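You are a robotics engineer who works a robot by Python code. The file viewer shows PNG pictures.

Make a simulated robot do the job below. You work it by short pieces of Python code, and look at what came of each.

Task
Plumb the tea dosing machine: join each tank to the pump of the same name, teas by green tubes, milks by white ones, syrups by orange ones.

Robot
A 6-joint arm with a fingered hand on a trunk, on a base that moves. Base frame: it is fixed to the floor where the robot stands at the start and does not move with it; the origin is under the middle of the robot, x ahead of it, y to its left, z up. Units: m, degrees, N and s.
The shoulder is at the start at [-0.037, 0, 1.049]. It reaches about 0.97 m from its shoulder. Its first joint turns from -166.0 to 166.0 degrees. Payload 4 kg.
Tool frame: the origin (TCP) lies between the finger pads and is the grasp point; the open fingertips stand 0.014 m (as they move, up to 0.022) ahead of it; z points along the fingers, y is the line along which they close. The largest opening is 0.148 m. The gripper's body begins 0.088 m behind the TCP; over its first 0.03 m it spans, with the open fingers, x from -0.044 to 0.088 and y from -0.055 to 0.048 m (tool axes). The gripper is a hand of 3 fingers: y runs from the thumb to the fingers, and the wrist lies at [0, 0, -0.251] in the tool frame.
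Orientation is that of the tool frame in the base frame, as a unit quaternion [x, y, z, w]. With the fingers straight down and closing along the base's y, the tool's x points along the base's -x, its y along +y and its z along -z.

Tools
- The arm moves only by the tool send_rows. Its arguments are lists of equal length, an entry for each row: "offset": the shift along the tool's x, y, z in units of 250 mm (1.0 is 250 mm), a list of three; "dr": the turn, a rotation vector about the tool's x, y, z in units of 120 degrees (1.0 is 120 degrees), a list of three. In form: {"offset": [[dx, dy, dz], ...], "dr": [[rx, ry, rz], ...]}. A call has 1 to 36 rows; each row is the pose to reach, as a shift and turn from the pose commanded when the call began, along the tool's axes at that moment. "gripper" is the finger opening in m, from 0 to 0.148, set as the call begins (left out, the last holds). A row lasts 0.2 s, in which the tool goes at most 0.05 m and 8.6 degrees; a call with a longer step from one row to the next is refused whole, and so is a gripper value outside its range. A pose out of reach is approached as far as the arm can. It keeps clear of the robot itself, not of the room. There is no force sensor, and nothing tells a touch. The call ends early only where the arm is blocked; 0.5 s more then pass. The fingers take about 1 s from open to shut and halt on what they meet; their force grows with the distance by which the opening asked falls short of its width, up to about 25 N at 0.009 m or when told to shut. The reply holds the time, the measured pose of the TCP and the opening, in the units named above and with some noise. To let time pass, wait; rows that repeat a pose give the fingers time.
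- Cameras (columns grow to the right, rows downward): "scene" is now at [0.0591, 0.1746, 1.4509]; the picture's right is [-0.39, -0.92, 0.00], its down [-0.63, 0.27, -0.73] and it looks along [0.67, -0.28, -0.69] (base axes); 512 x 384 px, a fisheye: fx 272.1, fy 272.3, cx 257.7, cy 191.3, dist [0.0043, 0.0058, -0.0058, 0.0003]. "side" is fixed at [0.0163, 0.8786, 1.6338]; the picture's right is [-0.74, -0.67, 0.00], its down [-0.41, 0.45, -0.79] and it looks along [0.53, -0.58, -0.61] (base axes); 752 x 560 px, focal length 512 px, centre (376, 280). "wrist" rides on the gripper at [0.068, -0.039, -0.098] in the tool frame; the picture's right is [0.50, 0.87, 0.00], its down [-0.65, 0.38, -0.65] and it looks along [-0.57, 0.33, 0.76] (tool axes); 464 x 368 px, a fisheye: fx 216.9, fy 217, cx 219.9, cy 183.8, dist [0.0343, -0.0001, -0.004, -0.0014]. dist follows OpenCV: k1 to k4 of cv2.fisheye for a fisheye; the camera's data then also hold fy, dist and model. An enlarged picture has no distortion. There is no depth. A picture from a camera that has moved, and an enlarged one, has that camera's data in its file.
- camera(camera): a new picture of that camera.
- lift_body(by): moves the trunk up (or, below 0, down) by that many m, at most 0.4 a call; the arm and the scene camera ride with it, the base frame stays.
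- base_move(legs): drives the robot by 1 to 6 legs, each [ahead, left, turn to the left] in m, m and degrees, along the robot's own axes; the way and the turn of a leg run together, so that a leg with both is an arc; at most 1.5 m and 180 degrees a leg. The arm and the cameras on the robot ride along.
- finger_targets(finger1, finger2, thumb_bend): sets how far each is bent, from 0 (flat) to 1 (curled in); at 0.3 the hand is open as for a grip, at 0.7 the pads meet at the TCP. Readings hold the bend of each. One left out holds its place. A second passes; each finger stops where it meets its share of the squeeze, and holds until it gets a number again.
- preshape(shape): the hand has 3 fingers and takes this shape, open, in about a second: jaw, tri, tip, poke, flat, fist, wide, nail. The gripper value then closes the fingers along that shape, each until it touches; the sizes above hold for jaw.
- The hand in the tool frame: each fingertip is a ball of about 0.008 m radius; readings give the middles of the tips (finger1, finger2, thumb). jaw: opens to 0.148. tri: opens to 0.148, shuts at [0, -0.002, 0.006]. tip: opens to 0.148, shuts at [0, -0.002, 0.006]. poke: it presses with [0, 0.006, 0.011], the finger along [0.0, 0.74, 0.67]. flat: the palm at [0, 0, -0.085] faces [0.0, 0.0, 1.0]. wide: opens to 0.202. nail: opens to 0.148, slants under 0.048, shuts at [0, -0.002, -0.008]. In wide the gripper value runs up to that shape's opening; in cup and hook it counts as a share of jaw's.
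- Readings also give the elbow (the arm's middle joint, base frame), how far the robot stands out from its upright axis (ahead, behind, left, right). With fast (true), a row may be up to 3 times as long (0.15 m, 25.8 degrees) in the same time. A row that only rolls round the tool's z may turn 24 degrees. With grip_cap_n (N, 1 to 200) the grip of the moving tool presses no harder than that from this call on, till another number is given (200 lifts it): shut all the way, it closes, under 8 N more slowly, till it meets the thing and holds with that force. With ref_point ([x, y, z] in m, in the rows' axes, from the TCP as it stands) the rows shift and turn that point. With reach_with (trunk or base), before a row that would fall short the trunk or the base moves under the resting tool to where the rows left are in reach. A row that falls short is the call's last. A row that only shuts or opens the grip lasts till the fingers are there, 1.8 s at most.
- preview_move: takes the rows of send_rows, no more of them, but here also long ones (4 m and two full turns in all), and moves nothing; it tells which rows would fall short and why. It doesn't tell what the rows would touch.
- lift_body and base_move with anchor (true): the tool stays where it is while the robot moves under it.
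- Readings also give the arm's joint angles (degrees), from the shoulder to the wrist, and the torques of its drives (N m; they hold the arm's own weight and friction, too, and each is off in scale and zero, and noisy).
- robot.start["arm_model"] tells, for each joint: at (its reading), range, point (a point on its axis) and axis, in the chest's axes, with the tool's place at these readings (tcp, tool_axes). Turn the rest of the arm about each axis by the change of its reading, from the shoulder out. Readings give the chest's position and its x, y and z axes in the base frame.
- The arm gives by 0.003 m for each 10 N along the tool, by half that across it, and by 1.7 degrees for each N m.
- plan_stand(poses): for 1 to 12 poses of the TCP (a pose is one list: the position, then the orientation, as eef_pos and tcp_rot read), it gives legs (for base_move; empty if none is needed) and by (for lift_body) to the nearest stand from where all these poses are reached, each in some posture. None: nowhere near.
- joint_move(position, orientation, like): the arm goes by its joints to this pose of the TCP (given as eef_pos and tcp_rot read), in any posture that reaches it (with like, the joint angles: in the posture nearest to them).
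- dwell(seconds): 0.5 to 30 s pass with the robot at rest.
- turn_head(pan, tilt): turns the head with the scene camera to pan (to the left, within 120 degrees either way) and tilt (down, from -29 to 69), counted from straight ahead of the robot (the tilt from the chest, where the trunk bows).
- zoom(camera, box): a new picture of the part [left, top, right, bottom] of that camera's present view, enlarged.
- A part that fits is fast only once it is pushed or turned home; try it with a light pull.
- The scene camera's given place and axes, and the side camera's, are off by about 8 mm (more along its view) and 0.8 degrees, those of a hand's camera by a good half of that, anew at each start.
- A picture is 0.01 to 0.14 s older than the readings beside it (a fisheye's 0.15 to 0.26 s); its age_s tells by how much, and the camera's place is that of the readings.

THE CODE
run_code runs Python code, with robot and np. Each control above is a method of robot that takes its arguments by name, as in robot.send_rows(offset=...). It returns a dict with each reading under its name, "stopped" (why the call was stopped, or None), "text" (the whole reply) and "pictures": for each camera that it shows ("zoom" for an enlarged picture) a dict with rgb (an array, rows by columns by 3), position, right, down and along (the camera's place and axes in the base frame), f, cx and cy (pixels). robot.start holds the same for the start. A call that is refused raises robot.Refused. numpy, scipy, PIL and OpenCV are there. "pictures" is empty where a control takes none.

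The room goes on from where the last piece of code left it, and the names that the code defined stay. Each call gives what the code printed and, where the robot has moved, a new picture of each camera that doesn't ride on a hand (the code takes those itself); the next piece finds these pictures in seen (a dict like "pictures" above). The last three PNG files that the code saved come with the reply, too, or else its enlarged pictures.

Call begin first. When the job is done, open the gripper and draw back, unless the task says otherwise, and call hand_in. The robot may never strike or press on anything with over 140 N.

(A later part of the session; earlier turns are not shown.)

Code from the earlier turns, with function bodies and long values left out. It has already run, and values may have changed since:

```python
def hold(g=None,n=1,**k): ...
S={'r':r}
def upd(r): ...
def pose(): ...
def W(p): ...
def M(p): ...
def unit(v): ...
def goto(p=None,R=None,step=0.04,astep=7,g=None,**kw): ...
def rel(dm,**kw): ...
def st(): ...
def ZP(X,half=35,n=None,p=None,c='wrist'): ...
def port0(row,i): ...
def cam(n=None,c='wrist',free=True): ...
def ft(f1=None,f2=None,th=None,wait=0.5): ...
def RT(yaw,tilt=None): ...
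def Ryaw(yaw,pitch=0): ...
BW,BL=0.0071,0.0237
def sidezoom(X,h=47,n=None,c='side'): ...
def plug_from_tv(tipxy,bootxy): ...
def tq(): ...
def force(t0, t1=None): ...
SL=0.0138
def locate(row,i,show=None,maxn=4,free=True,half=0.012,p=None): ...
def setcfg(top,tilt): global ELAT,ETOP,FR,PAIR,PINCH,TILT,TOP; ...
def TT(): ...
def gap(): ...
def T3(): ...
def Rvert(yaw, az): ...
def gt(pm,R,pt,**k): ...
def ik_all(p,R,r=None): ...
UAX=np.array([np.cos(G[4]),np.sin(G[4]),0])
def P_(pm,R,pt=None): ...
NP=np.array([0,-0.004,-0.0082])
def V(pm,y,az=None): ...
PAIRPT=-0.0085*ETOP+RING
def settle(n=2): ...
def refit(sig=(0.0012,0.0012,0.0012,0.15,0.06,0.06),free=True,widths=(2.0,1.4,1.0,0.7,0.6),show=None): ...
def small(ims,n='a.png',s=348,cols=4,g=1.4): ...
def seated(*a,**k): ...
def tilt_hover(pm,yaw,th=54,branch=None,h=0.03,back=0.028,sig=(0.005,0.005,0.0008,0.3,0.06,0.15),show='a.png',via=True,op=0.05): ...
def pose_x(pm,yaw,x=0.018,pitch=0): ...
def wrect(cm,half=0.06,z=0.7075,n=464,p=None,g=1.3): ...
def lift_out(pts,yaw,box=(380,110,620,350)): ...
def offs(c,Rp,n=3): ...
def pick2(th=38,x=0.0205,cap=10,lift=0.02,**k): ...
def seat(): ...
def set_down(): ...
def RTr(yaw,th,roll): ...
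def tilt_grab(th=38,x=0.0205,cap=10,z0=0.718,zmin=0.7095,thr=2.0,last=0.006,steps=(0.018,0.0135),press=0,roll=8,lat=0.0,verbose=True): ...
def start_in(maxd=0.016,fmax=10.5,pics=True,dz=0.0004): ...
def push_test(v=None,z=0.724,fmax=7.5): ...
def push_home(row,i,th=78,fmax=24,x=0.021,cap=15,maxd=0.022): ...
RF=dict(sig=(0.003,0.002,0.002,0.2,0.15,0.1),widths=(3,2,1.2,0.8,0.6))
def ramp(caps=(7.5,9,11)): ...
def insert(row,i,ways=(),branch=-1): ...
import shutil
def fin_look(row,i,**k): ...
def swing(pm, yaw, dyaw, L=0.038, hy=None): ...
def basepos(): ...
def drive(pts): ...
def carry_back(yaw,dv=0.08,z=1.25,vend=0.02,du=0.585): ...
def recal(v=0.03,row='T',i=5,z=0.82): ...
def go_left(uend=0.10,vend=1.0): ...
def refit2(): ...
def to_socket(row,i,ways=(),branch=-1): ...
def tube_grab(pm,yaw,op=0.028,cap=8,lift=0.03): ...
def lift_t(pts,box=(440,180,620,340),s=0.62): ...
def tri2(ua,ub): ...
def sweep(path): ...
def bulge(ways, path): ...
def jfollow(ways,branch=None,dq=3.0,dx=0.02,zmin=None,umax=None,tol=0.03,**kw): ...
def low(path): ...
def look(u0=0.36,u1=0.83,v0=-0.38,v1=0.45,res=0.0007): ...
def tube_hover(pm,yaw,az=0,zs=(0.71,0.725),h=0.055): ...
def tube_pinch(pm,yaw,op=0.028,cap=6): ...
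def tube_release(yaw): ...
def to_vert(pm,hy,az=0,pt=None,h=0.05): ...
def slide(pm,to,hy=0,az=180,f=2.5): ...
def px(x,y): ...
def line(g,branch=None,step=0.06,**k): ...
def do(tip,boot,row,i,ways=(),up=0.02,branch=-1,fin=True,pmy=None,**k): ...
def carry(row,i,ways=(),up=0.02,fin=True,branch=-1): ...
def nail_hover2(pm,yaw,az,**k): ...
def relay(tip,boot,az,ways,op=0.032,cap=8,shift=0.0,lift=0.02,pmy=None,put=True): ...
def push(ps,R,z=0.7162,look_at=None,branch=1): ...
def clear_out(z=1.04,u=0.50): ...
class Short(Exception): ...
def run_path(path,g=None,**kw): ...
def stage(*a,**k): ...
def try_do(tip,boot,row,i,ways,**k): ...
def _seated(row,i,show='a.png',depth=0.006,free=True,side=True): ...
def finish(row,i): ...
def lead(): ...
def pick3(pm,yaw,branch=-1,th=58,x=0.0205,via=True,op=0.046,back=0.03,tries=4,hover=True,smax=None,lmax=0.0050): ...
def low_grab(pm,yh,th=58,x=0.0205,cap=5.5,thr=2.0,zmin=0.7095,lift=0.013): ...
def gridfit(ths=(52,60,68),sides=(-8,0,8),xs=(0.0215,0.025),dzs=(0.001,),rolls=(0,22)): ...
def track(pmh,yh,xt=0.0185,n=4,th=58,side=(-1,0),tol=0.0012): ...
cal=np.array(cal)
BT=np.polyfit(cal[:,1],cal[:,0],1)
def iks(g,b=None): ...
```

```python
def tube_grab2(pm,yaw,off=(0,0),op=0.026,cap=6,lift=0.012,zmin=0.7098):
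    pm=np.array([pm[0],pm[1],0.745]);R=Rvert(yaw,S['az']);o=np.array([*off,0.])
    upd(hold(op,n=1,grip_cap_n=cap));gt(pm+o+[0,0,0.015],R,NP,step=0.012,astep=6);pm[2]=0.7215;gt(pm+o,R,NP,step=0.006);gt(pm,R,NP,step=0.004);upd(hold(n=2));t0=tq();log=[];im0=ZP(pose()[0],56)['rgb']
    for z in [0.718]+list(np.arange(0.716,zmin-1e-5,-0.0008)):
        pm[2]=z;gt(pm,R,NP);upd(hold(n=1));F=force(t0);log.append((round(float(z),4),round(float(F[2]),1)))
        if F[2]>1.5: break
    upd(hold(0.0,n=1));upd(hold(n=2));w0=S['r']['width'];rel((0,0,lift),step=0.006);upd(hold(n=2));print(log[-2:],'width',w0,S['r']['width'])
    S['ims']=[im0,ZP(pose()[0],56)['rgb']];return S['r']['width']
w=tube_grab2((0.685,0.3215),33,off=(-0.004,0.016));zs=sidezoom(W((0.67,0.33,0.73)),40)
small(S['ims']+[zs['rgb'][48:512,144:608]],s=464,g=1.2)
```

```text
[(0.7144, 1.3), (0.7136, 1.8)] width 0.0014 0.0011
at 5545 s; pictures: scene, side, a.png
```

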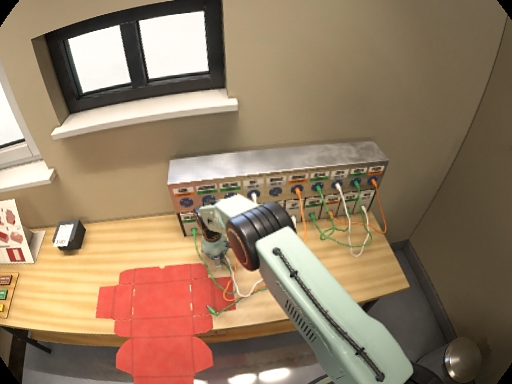

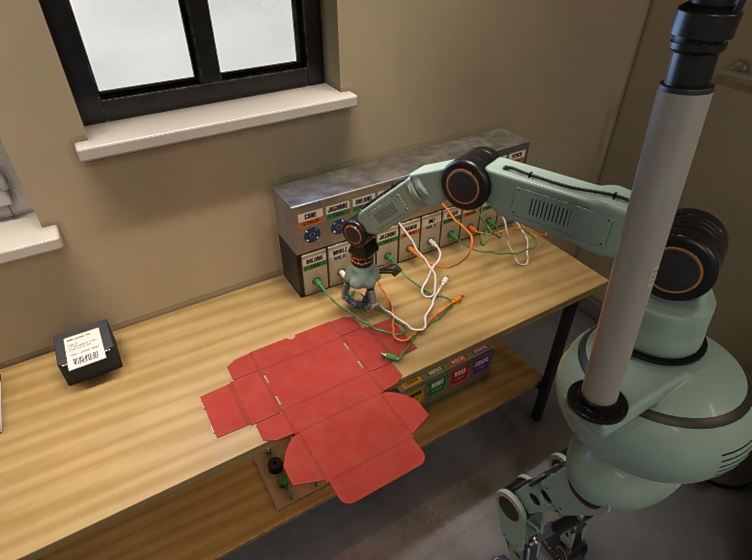

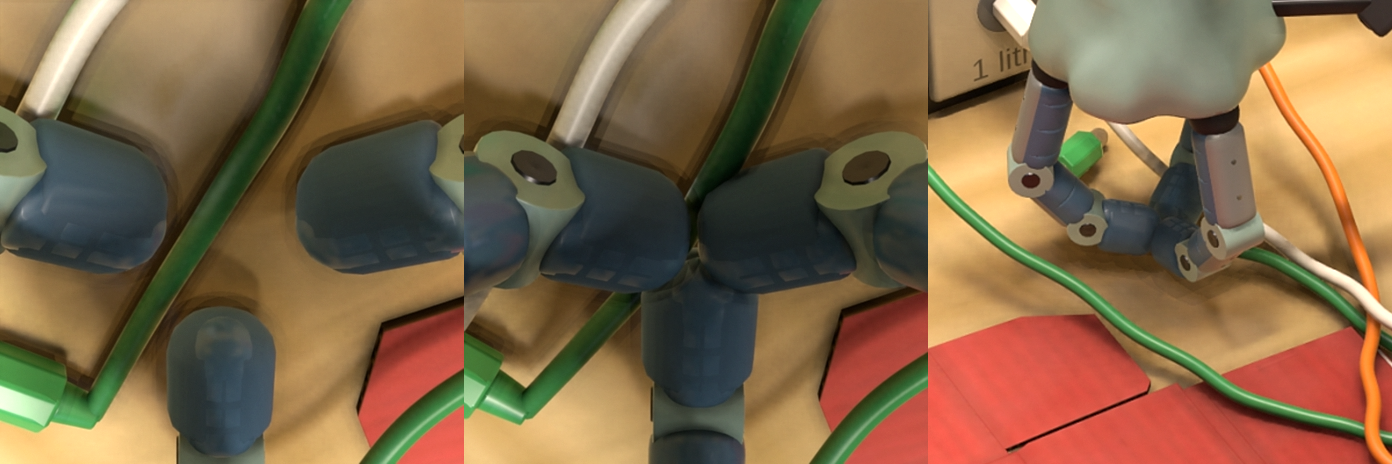

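```python
rel((-0.008,0.004,0.015),step=0.006);upd(hold(n=2));print(S['r']['width']);zs=sidezoom(W((0.67,0.33,0.73)),40)
small([ZP(pose()[0],70)['rgb'],zs['rgb'][48:512,144:608]],s=464,g=1.2)
```

```text
0.0011
at 5547 s; pictures: scene, side, a.png
```

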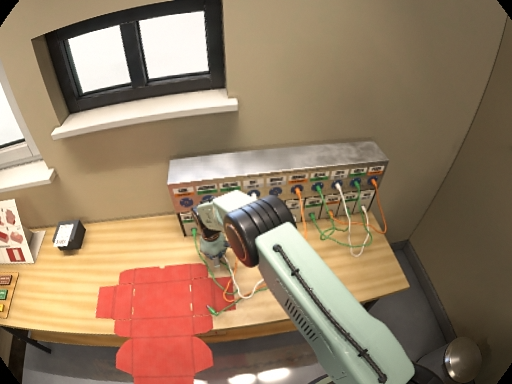

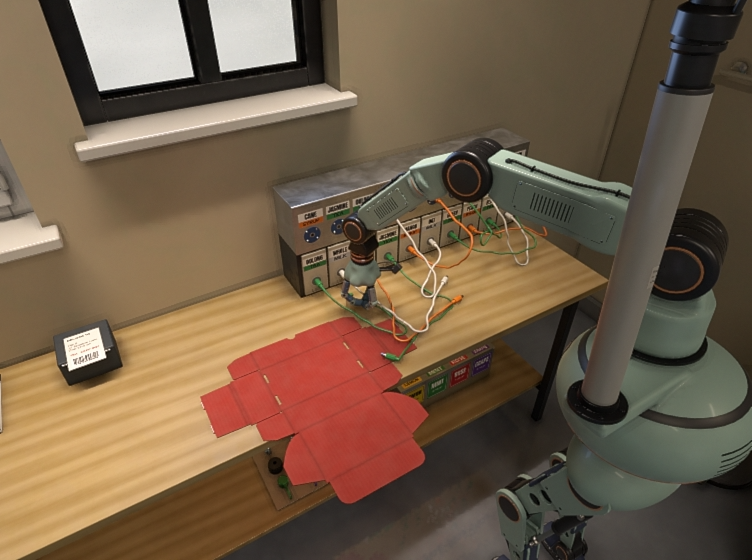

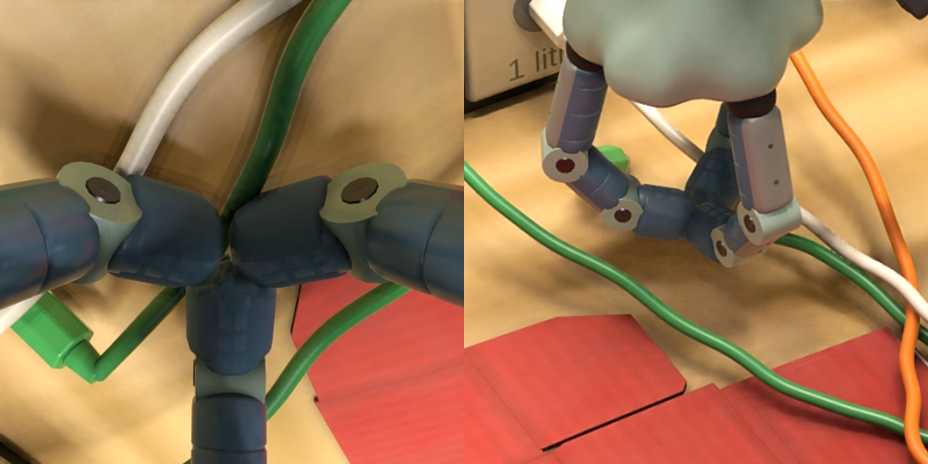

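```python
lift_t([(0.645,0.335,0.745,35),(0.62,0.37,0.79,50),(0.59,0.44,0.79,70)],box=(290,230,490,380))
```

```text
0.0011 0.001 0.001
at 5554 s; pictures: scene, side, a.png
```

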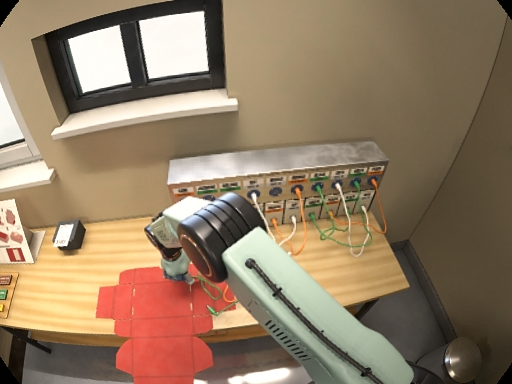

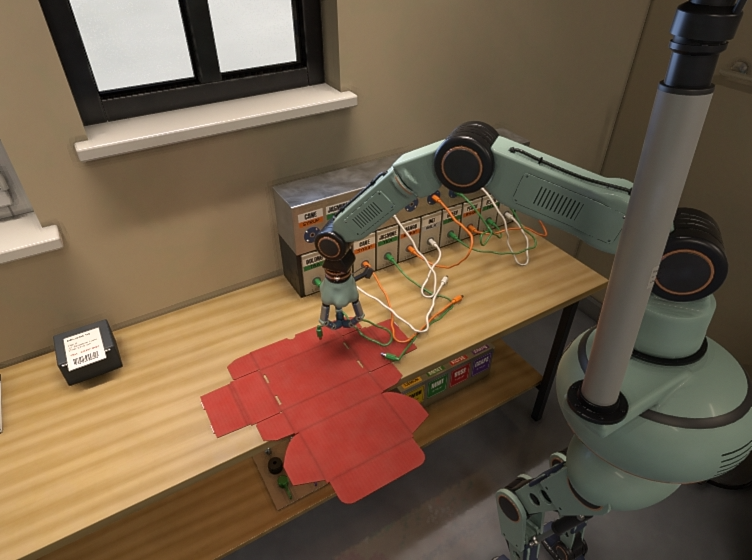

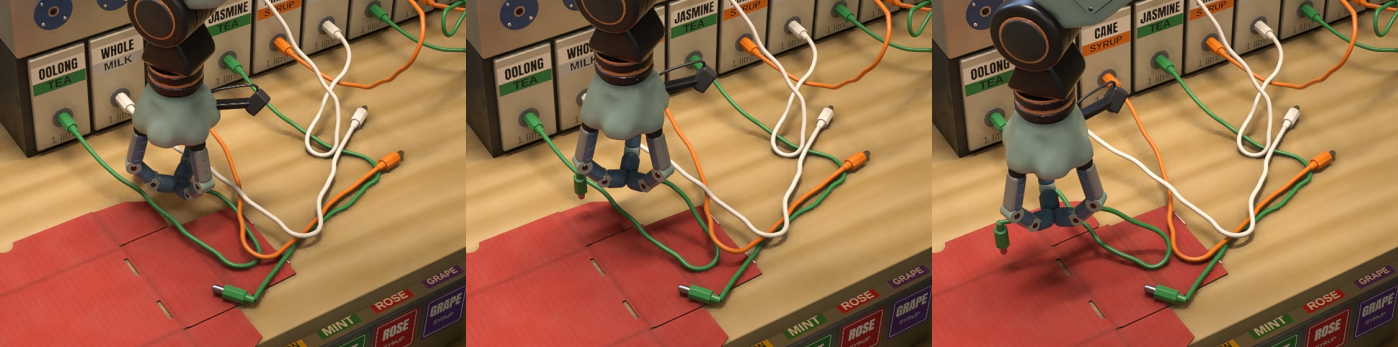

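```python
for q in [((0.585,0.52,0.785),72),((0.573,0.482,0.72),72)]: print(iks(V(*q),1))
lift_t([(0.585,0.52,0.785,72),(0.585,0.52,0.768,72),(0.578,0.498,0.745,72),(0.572,0.478,0.724,72)],box=(250,260,450,410))
```

```text
[[-42, 73, 0, 51, -4, 53, -118]]
[[-39, 76, 0, 58, -5, 43, -119]]
0.001 0.001 0.001 0.001
at 5563 s; pictures: scene, side, a.png
```

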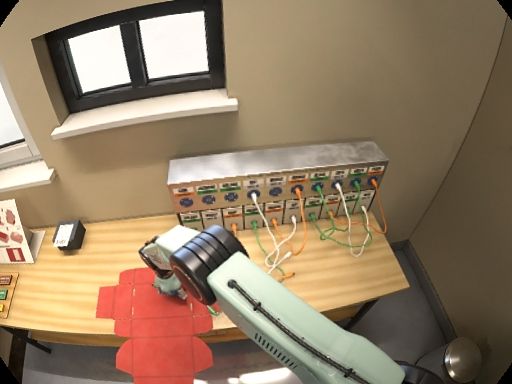

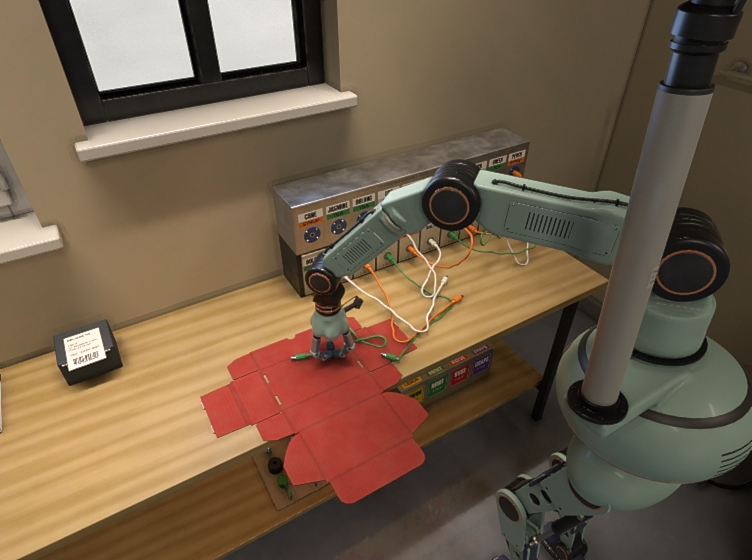

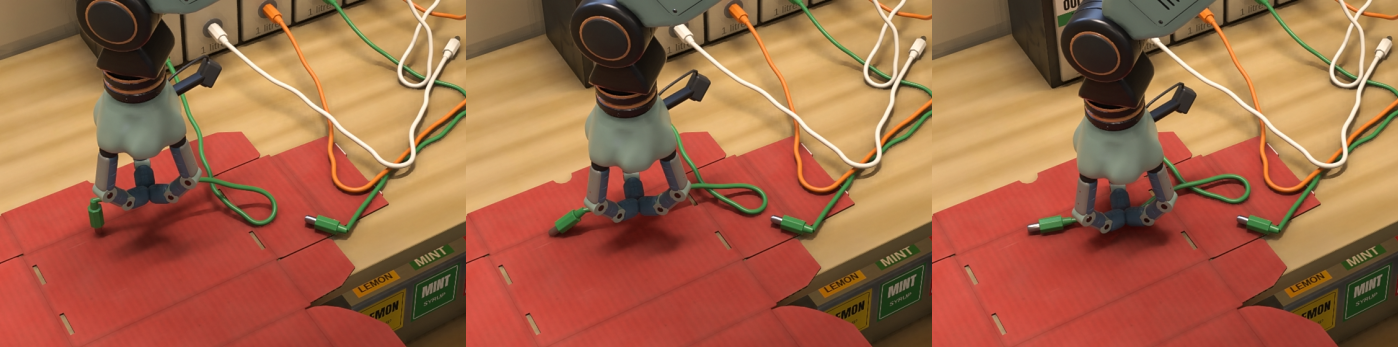

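```python
goto(*V((0.572,0.478,0.719),72),step=0.003);tube_release(72);upd(hold(0.046,n=2));look(0.40,0.82,0.0,0.68,res=0.0006)
```

```text
at 5584 s; pictures: scene, side, a.png
```

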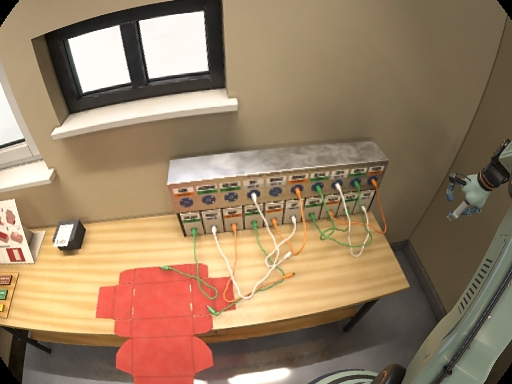

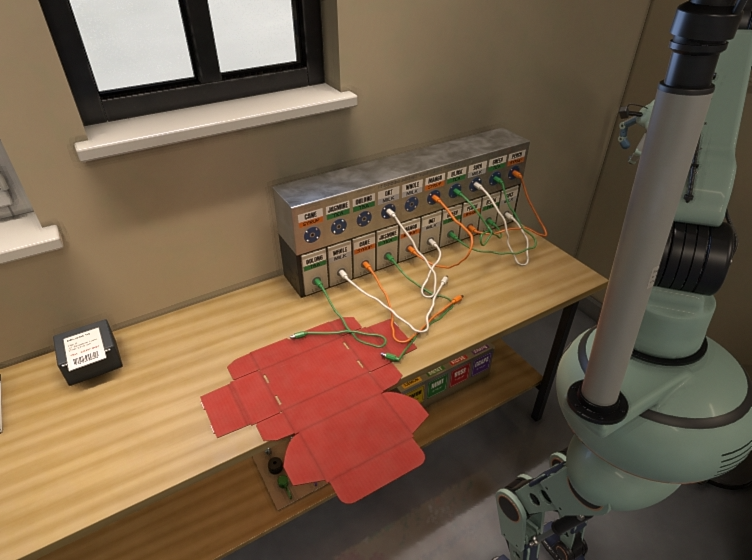

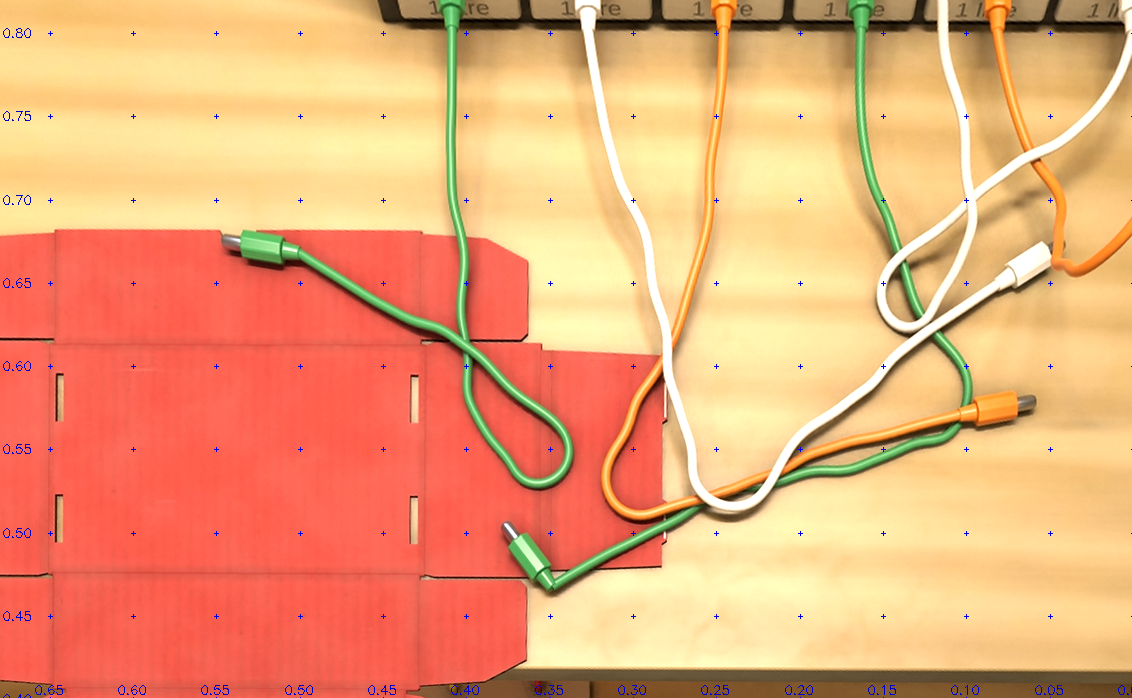

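```python
pm,yaw=plug_from_tv((222,240),(301,253));print(pm,yaw);pm[2]=0.7145
WA=[(0.655,0.50,0.77,72),(0.62,0.46,0.82,52),(0.575,0.38,0.88,25),(0.585,0.28,0.93,5),(0.66,0.247,0.925,0),(0.715,0.247,0.907,0)]
for q in [(*pm,yaw)]+WA: print(iks(P_(q[:3],RT(q[3],59),PAIRPT),-1))
d=M(Ryaw(yaw)[:,0]);R=RT(yaw,57)
upd(robot.preshape(shape='jaw'));upd(hold(0.046,n=1));stage(pm-0.045*d,R,PAIRPT,-1);line(P_(pm-0.045*d+[0,0,0.11],R,PAIRPT),-1)
tilt_hover(pm,yaw,th=58,branch=-1,via=False,show=None,op=0.046,back=0.03);st()
small(list(S['ims'])+[wrect(pm,0.085,0.712)],s=464,g=1)
```

```text
[0.6714 0.5187 0.712 ] 80.65532809790028
[[-22, 86, 0, 55, -85, -46, 101]]
[[-23, 72, 0, 79, -65, -44, 85]]
[[-27, 59, 0, 105, -27, -48, 64]]
[[-35, 47, 0, 127, 12, -58, 56]]
[[-33, 38, 0, 134, 30, -57, 55]]
[[-25, 41, 0, 123, 30, -50, 51]]
[[-22, 46, 0, 112, 29, -45, 49]]
plug [0.6691 0.5199 0.7142] [79.6 -2. ] {'x': [0.8, 2.4, -0.3, 19.1, 1.8, -1.3], 'inl': 81, 'n': 105, 'mad': 0.114}
t 5601.4 M [0.6694 0.5046 0.7549] q [-21.3, 80.1, 0.0, 62.4, -85.4, -45.7, 99.6] w 0.0461 err [ 0.2  -0.07  0.01] [-0.07  0.12  0.07]
at 5601 s; pictures: scene, side, a.png
```

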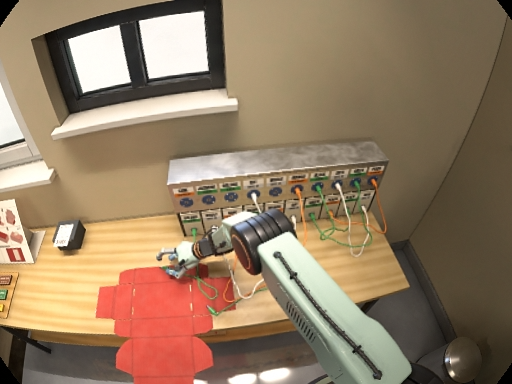

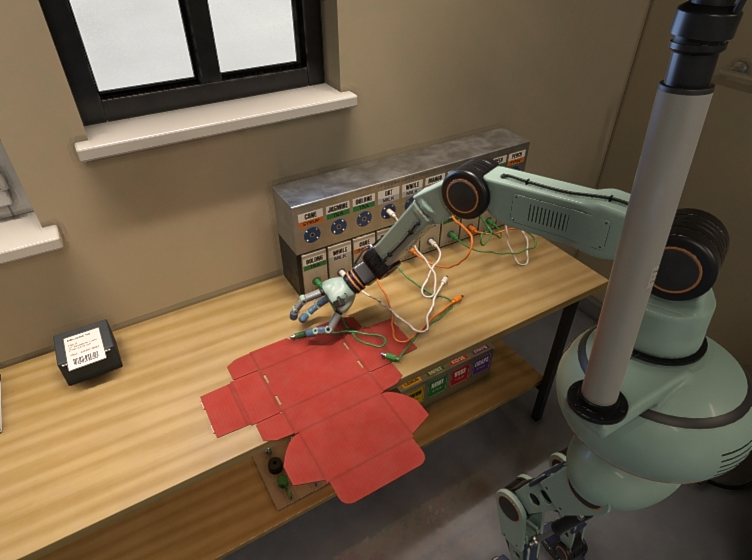

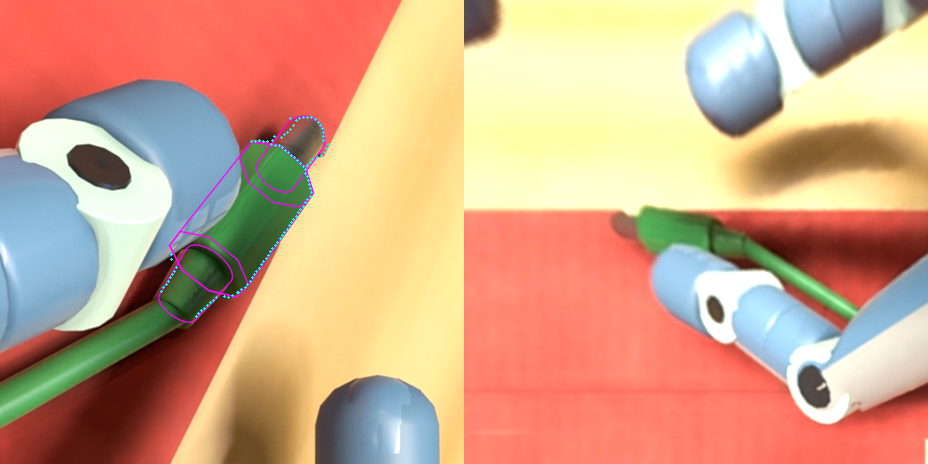

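```python
ok=pick2(th=58,x=0.0205,cap=5.5,lift=0.013,roll=2,steps=(0.018,),last=0.0,verbose=False);print(ok,'lead',lead(),S['r']['bend'],T3())
```

```text
shut [-0.7  1.1  2.4] 0.016 [[-20.9, -13.4, 3.4], [-21.2, 13.4, 3.7], [-15.6, 0.8, 16.5]] 26.8
eff tilt 61.9 side -0.4 tip [ 6.   3.5 34.7] fingers [[-19.5, -13.2, 1.8], [-19.3, 13.7, 0.9], [-11.4, -0.3, 19.0]] {'x': [-1.1, -0.3, 0.5, 0.3, 1.9, -0.5], 'inl': 98, 'n': 106, 'mad': 0.064} 0.0169
held True 26.9 seat 1.3
True lead 0.008069625871987384 [0.69, 0.66, 0.65] [[-7.2, -12.9, 4.4], [-7.8, 14.0, 5.2], [11.9, -0.2, 3.6]]
at 5617 s; pictures: scene, side, a.png
```

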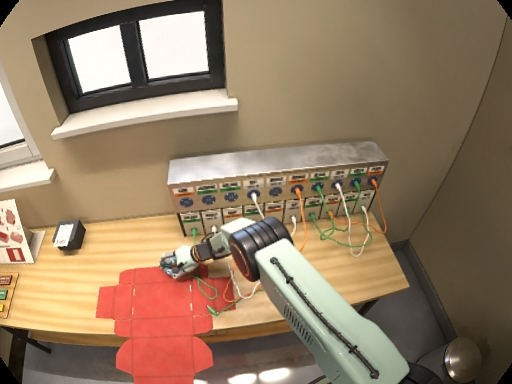

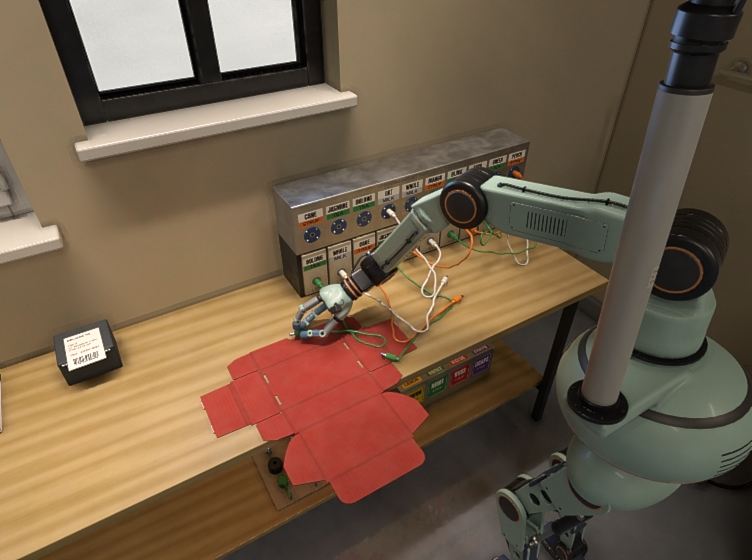

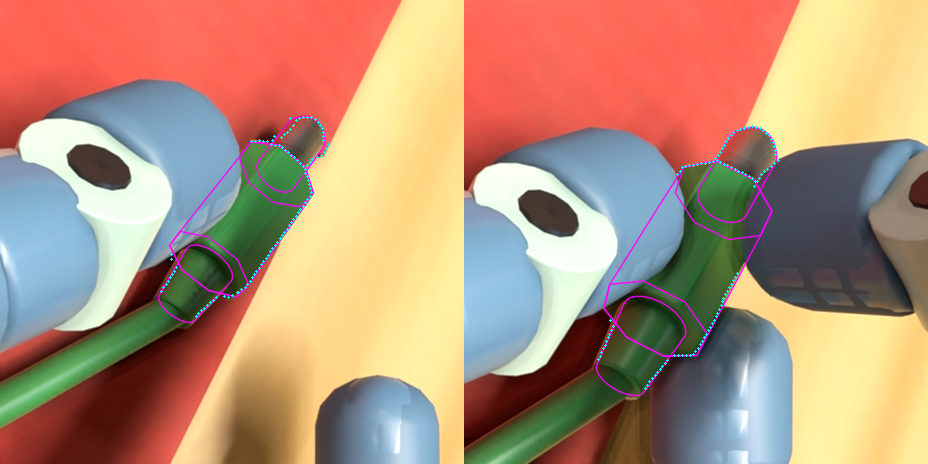

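```python
def rad_top(n=3):
    v=[]
    for k in range(n): upd(hold(n=1));v.append(TT()[TOP]@ETOP)
    return np.mean(v)
r0=rad_top();b=np.polyval(BT,r0);print(r0,b,T3(),S['r']['bend'])
ims=[]
ft(f1=float(b),wait=0);print(T3(),gap(),S['r']['bend']);refit(**RF);ims+=S['ims']
upd(hold(n=1,grip_cap_n=11));print(T3(),gap())
ft(f2=0.72,th=0.72,wait=0.5);print(T3(),gap(),S['r']['bend']);refit(**RF);ims+=S['ims'];print(seat(),lead())
small(ims,s=464,g=1)
```

```text
0.011883459118601275 0.6831171327712136 [[-7.2, -12.9, 4.4], [-7.8, 14.0, 5.2], [11.9, -0.2, 3.6]] [0.69, 0.66, 0.65]
[[-6.7, -14.4, 5.9], [-6.8, 13.3, 5.1], [11.1, 0.8, 4.7]] 27.6 [0.69, 0.66, 0.65]
refit eff tilt 62.0 side 1.5 tip [ 6.5  3.1 35.3] fingers [[-19.1, -14.1, 1.6], [-19.1, 13.6, 1.8], [-11.4, 0.9, 17.9]] 94 96 0.066 27.6
[[-6.7, -14.4, 5.9], [-6.8, 13.3, 5.1], [11.1, 0.8, 4.7]] 27.6
[[-6.9, -14.9, 6.5], [-6.9, 12.0, 7.0], [11.5, -0.4, 6.6]] 26.9 [0.68, 0.65, 0.68]
refit eff tilt 63.5 side 1.4 tip [ 5.7  3.7 37.5] fingers [[-20.4, -13.7, 1.6], [-19.3, 13.1, 1.4], [-11.7, 0.6, 18.1]] 95 97 0.065 26.9
0.0015119079880857032 0.008117497193533435
at 5620 s; pictures: scene, side, a.png
```

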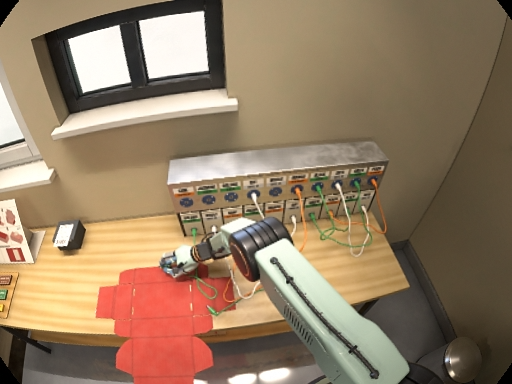

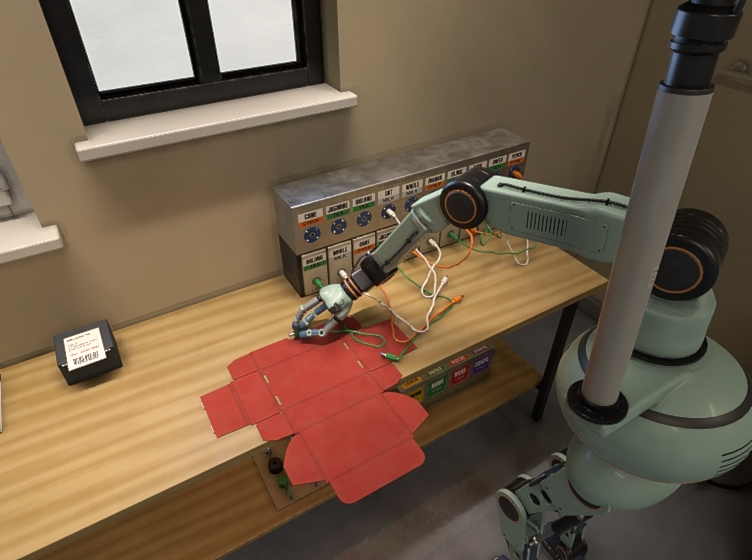

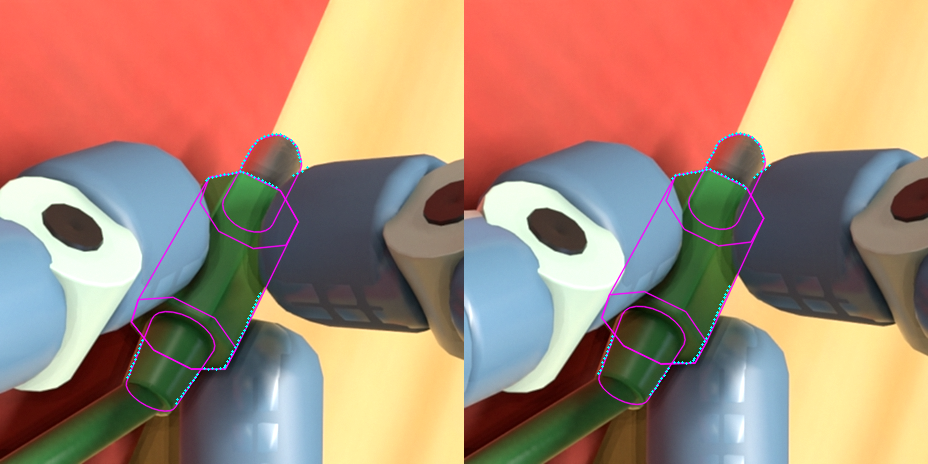

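```python
def topgap():
    ct,Rt=S['h'];a=Rt[:,0];l=unit(np.cross(np.cross(a,ELAT),a));return float((TT()[TOP]-ct)@np.cross(a,l))
b+=0.011;ft(f1=float(b),wait=0);refit(**RF);ims=list(S['ims']);print(T3(),gap(),S['r']['bend'],'top',topgap(),'seat',seat())
def carry_watch(ways,branch=-1):
    ims=[]
    for w in ways:
        jfollow([pose_x(w[:3],w[3])],branch,dq=2.5,dx=0.014,zmin=0.72,umax=0.80);settle(1)
        if gap()<21: print('LOST at',w);break
        refit(**RF);ims+=S['ims'];print('   seat %.1f top %.1f'%(seat()*1e3,topgap()*1e3))
        if seat()>0.0035 and gap()<24.5: print('slipping at',w);break
    else: S['cims']=ims;return True
    S['cims']=ims;return False
if gap()>25:
    rel((0,0,0.02),step=0.006);print(carry_watch(WA[:3]));small(ims+S['cims'],g=1)
```

```text
refit eff tilt 63.3 side 1.6 tip [ 5.6  3.7 37.7] fingers [[-20.6, -13.6, 1.9], [-19.4, 13.2, 1.6], [-12.1, 1.4, 17.1]] 88 91 0.076 26.9
[[-6.9, -14.9, 6.5], [-6.9, 12.0, 7.0], [10.3, 0.3, 6.9]] 26.9 [0.69, 0.65, 0.68] top 0.01706569262108137 seat 0.0017611114738730247
refit eff tilt 63.3 side 1.8 tip [ 5.6  3.9 38.2] fingers [[-21.1, -13.3, 2.0], [-19.8, 13.6, 1.8], [-12.6, 1.7, 17.2]] 79 92 0.083 26.9
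   seat 1.9 top 17.2
refit eff tilt 66.0 side 2.7 tip [ 5.2  3.2 39.1] fingers [[-22.0, -13.1, 1.4], [-20.3, 13.7, 1.1], [-13.9, 1.8, 16.9]] 62 72 0.078 26.9
   seat 1.3 top 16.9
refit eff tilt 66.5 side 3.1 tip [ 4.9  2.9 39.3] fingers [[-22.0, -12.9, 1.6], [-20.1, 13.9, 1.4], [-14.0, 1.9, 17.2]] 56 71 0.191 26.9
   seat 1.5 top 17.2
True
at 5630 s; pictures: scene, side, a.png
```

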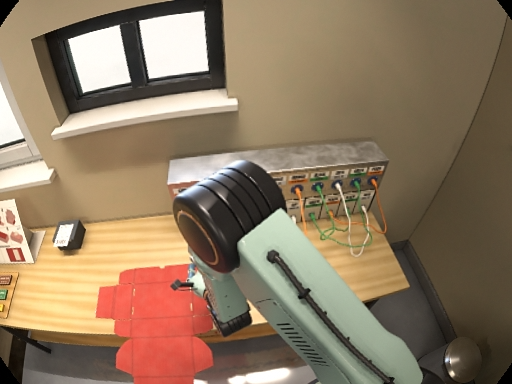

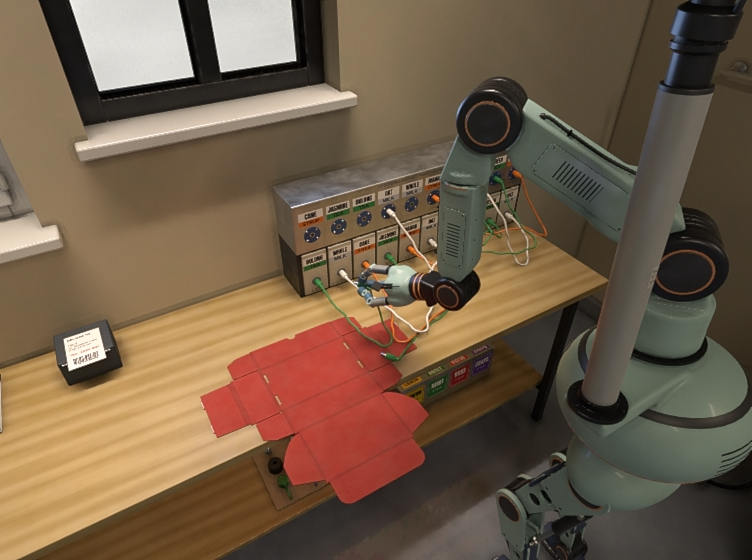

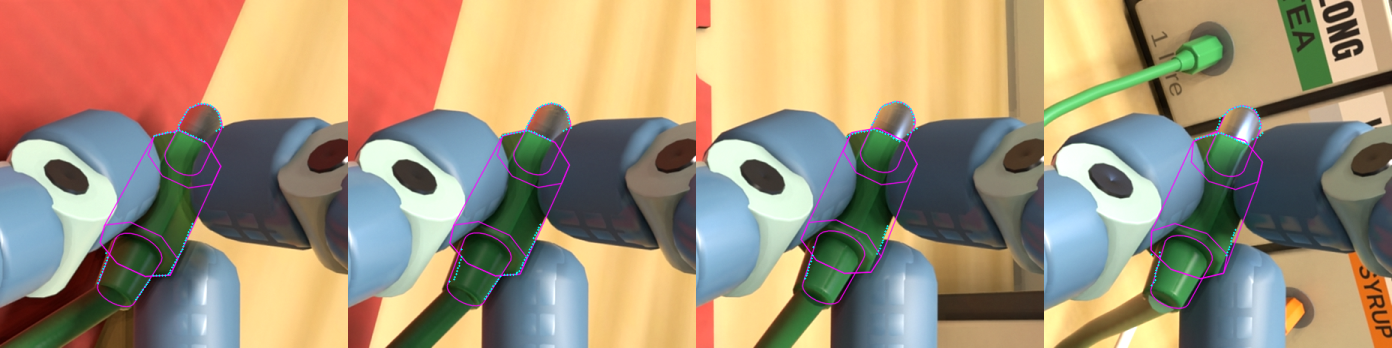

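```python
print(carry_watch(WA[3:]));ims=S['cims'][-1:]
S['gsig']=0.008
for k in range(2): locate('P',2,None,maxn=4);print(S['off'])
S['gsig']=0.0015
small(ims+[cam()['rgb'][:,48:416]],s=464,g=1)
```

```text
refit eff tilt 62.6 side 2.6 tip [ 6.5  4.1 38.4] fingers [[-21.8, -13.0, 1.8], [-20.2, 13.8, 1.5], [-12.9, 1.8, 16.9]] 60 73 0.099 26.9
   seat 1.7 top 16.9
refit eff tilt 62.8 side 2.4 tip [ 6.4  4.2 38.5] fingers [[-21.9, -13.0, 1.7], [-20.3, 13.9, 1.5], [-13.0, 1.9, 16.9]] 58 73 0.141 26.9
   seat 1.6 top 16.9
refit eff tilt 62.7 side 2.5 tip [ 6.4  4.1 38.4] fingers [[-21.8, -13.0, 1.8], [-20.2, 13.8, 1.6], [-12.9, 1.8, 16.9]] 63 71 0.105 26.9
   seat 1.7 top 16.9
True
sockets ['P2'] off [0.4 0.3 0.6] res 0.0
[0.0004 0.0003 0.0006]
sockets ['P2'] off [0.4 0.3 0.6] res 0.0
[0.0004 0.0003 0.0006]
at 5637 s; pictures: scene, side, a.png
```

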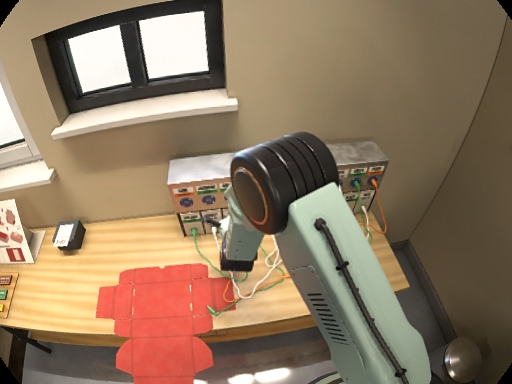

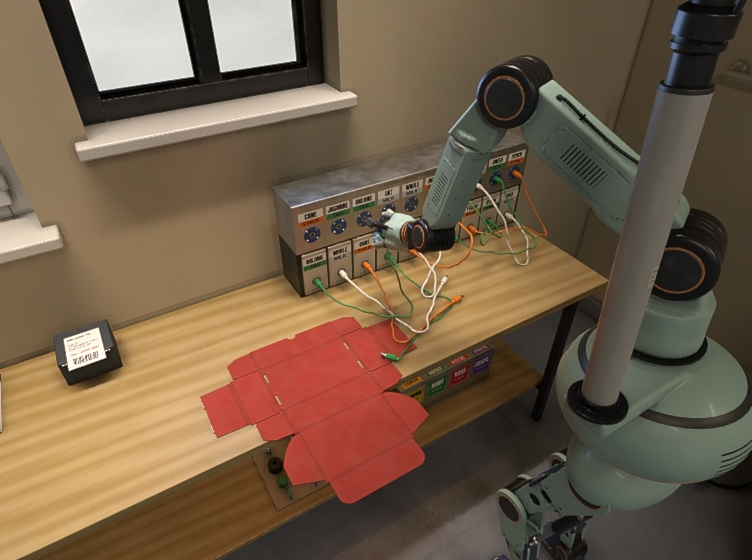

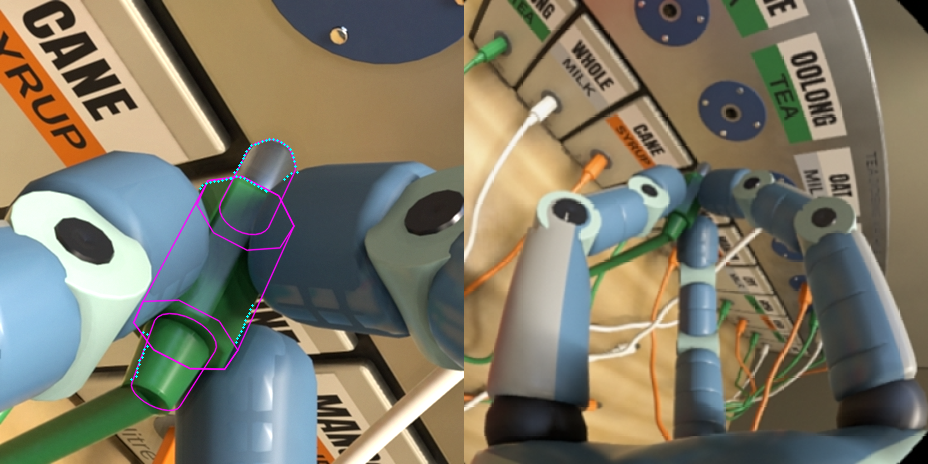

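```python
S['iims']=[];ok=insert('P',2,[],-1);print(ok)
if ok:
    shutil.copy('a.png','c.png');print(fin_look('P',2,u0=0.40,u1=0.82,v0=-0.06,v1=0.50,res=0.00055))
```

```text
t 5639.0 M [0.7453 0.2485 0.9166] q [-22.7, 50.5, 0.0, 105.9, 32.9, -47.3, 47.0] w 0.0063 err [ 0.41 -0.21  0.75] [ 0.12 -0.18 -0.09]
refit eff tilt 61.1 side 2.4 tip [ 6.8  4.  37.5] fingers [[-21.1, -13.4, 2.0], [-19.6, 13.4, 1.7], [-11.8, 1.5, 16.9]] 71 77 0.081 26.9
sockets ['P2'] off [0.7 0.2 0.8] res 0.1
refit eff tilt 60.7 side 2.5 tip [ 7.1  3.9 37.2] fingers [[-20.9, -13.5, 2.0], [-19.4, 13.3, 1.7], [-11.5, 1.3, 16.8]] 69 78 0.086 26.9
sockets ['P2'] off [0.9 0.6 0.8] res 0.1
tipoff [-11.8   0.2   0.4]
[(2, 1.7, 0.5, 0.3, -0.6), (4, 4.1, -0.2, 0.1, -0.2), (6, 5.6, -1.4, 0.1, -0.4), (8, 7.8, -2.9, -0.0, -0.3), (10, 10.5, -2.0, 0.1, -0.4), (12, 9.5, -4.2, 0.1, 0.2), (14, 11.8, -5.2, -0.2, 1.0), (16, 14.0, -5.5, -0.8, 1.6), (18, 17.3, -3.7, -0.6, 1.8)] [[-5.8, -13.9, 7.4], [-6.7, 10.8, 6.7], [10.3, 0.3, 6.9]] 24.7
False
at 5649 s; pictures: scene, side, a.png
```

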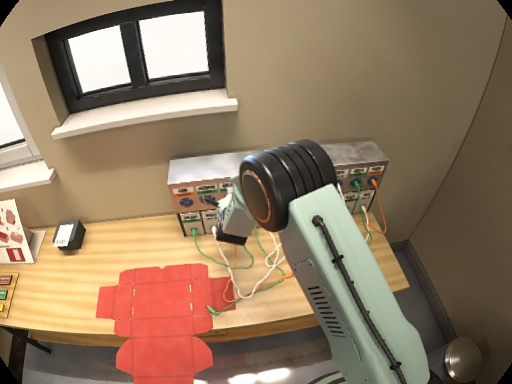

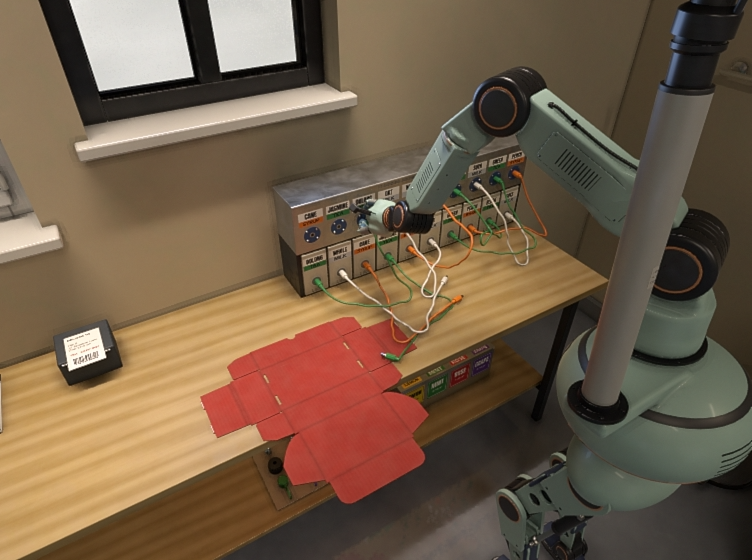

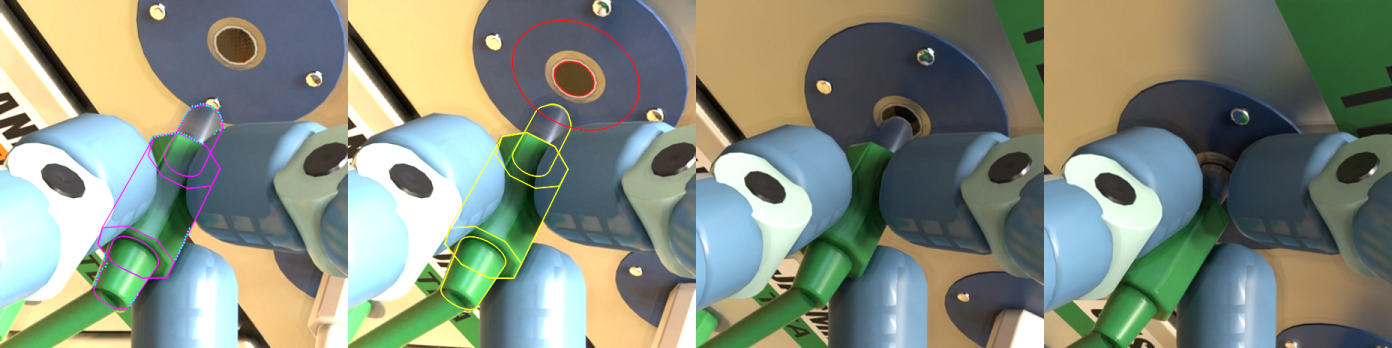

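```python
F=force(S['t0']);print(F);rel(UAX*max(-0.003,F[0]*0.0003),step=0.002);settle(2)
c,Rq=seated('P',2,None,depth=0.008,side=True);print(offs(c,Rq,2));small(S['ims'],s=464,g=1.2)
```

```text
[-3.7066 -0.5663  1.7957]
body front to face 9.5 mm v,z [ 0.1 -1. ] [-2.9  5.9] {'x': [-1.4, 0.7, -2.4, 5.0, -6.0, -2.3], 'inl': 46, 'n': 50, 'mad': 0.06}
[[ -9.3 -14.1   5.1]
 [ -9.3  10.9   4. ]
 [ -0.9   0.4  18.8]]
at 5650 s; pictures: scene, side, a.png
```

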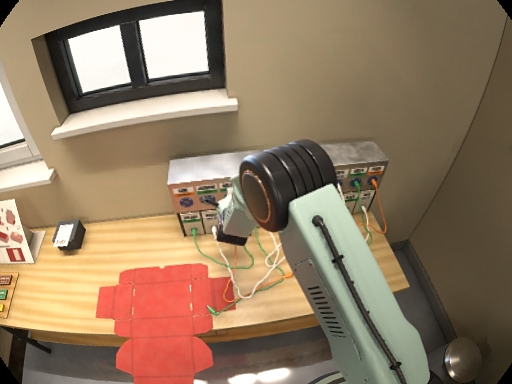

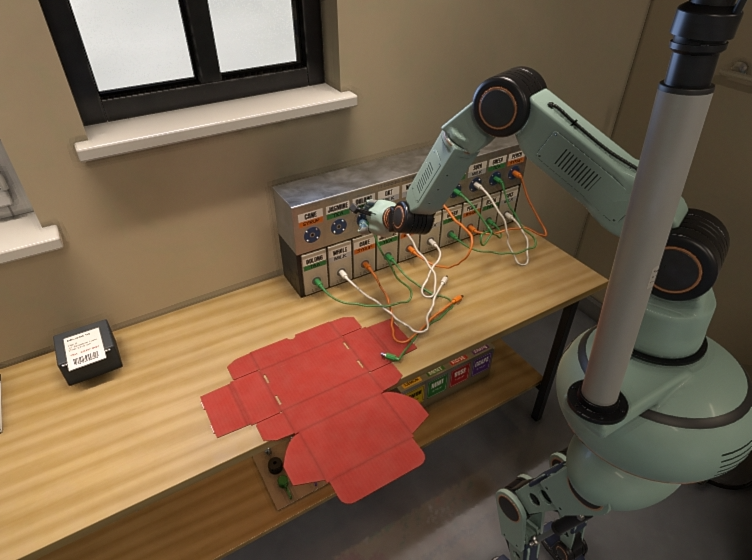

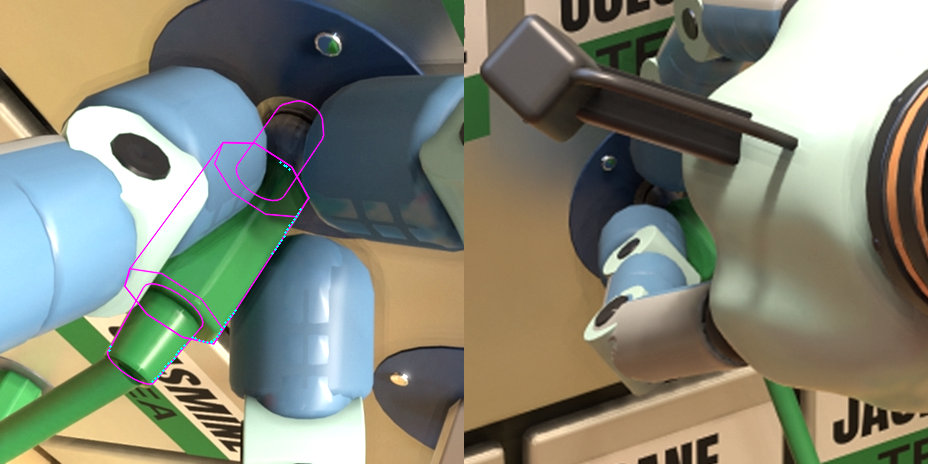

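```python
print(SL,BL)
ims=[]
rel((0,0,0.0012),step=0.001);upd(hold(n=2));print(force(S['t0']).round(1),gap())
rel((0,0,0.0010),step=0.001);upd(hold(n=2));print(force(S['t0']).round(1),gap())
c,Rq=seated('P',2,None,depth=0.008,side=False);print(offs(c,Rq,2).tolist());ims+=S['ims']
upd(hold(n=2,grip_cap_n=15));ft(f2=0.74,th=0.74,wait=0);print(T3(),gap(),S['r']['bend'])
if gap()>21:
    rel(UAX*0.0015,step=0.001);upd(hold(n=2));print(force(S['t0']).round(1),gap())
    c,Rq=seated('P',2,None,depth=0.008,side=False);print(offs(c,Rq,2).tolist());ims+=S['ims']
small(ims,s=464,g=1.3)
```

```text
0.0138 0.0237
[-2.6  0.5  1.4] 22.4
[-2.5  0.2  1.9] 21.9
body front to face -0.9 mm v,z [-0.2  0.2] [-0.9  0.6] {'x': [1.9, -0.1, 0.1, 8.9, -0.7, -0.6], 'inl': 25, 'n': 29, 'mad': 0.068}
[[-20.0, -10.8, 5.7], [-19.1, 11.1, 4.8], [-11.5, 1.2, 18.9]]
[[-1.0, -14.4, 8.0], [-1.4, 3.5, 3.0], [10.8, -1.4, 6.4]] 18.6 [0.68, 0.66, 0.71]
at 5654 s; pictures: scene, side, a.png
```

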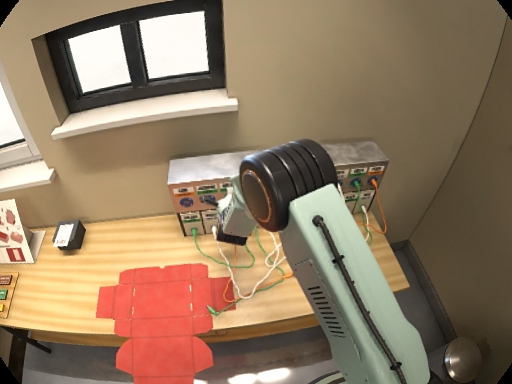

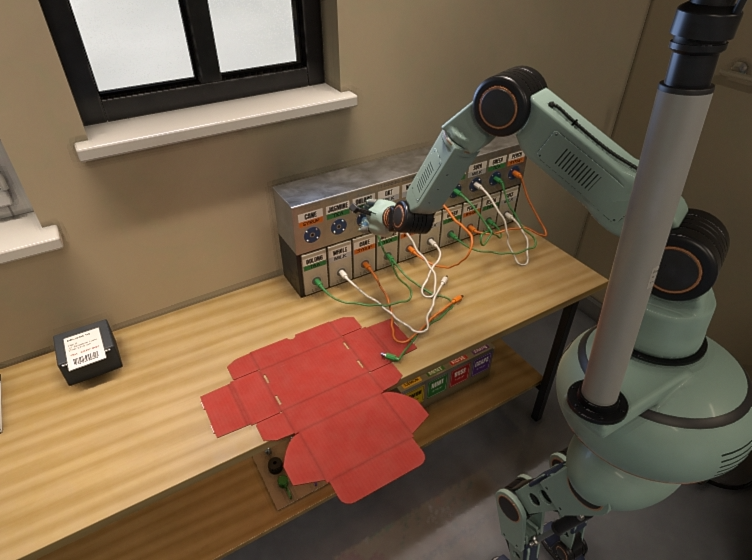

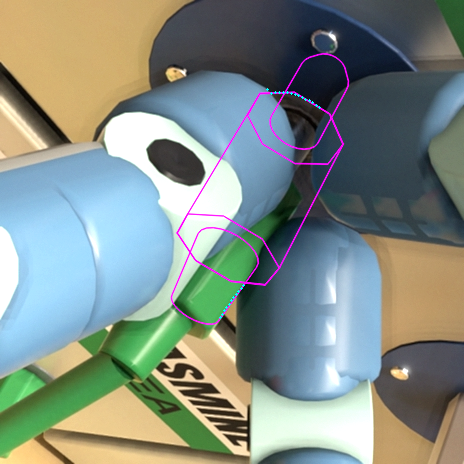

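```python
print(force(S['t0']).round(1));X=W(port0('P',2));z=ZP(X-0.02*W(UAX),55);zs=sidezoom(X-0.03*W(UAX),30)
small([z['rgb'],zs['rgb'][48:512,144:608]],s=464,g=1.3)
```

```text
[-2.5  1.9 -0.7]
at 5654 s; pictures: a.png
```

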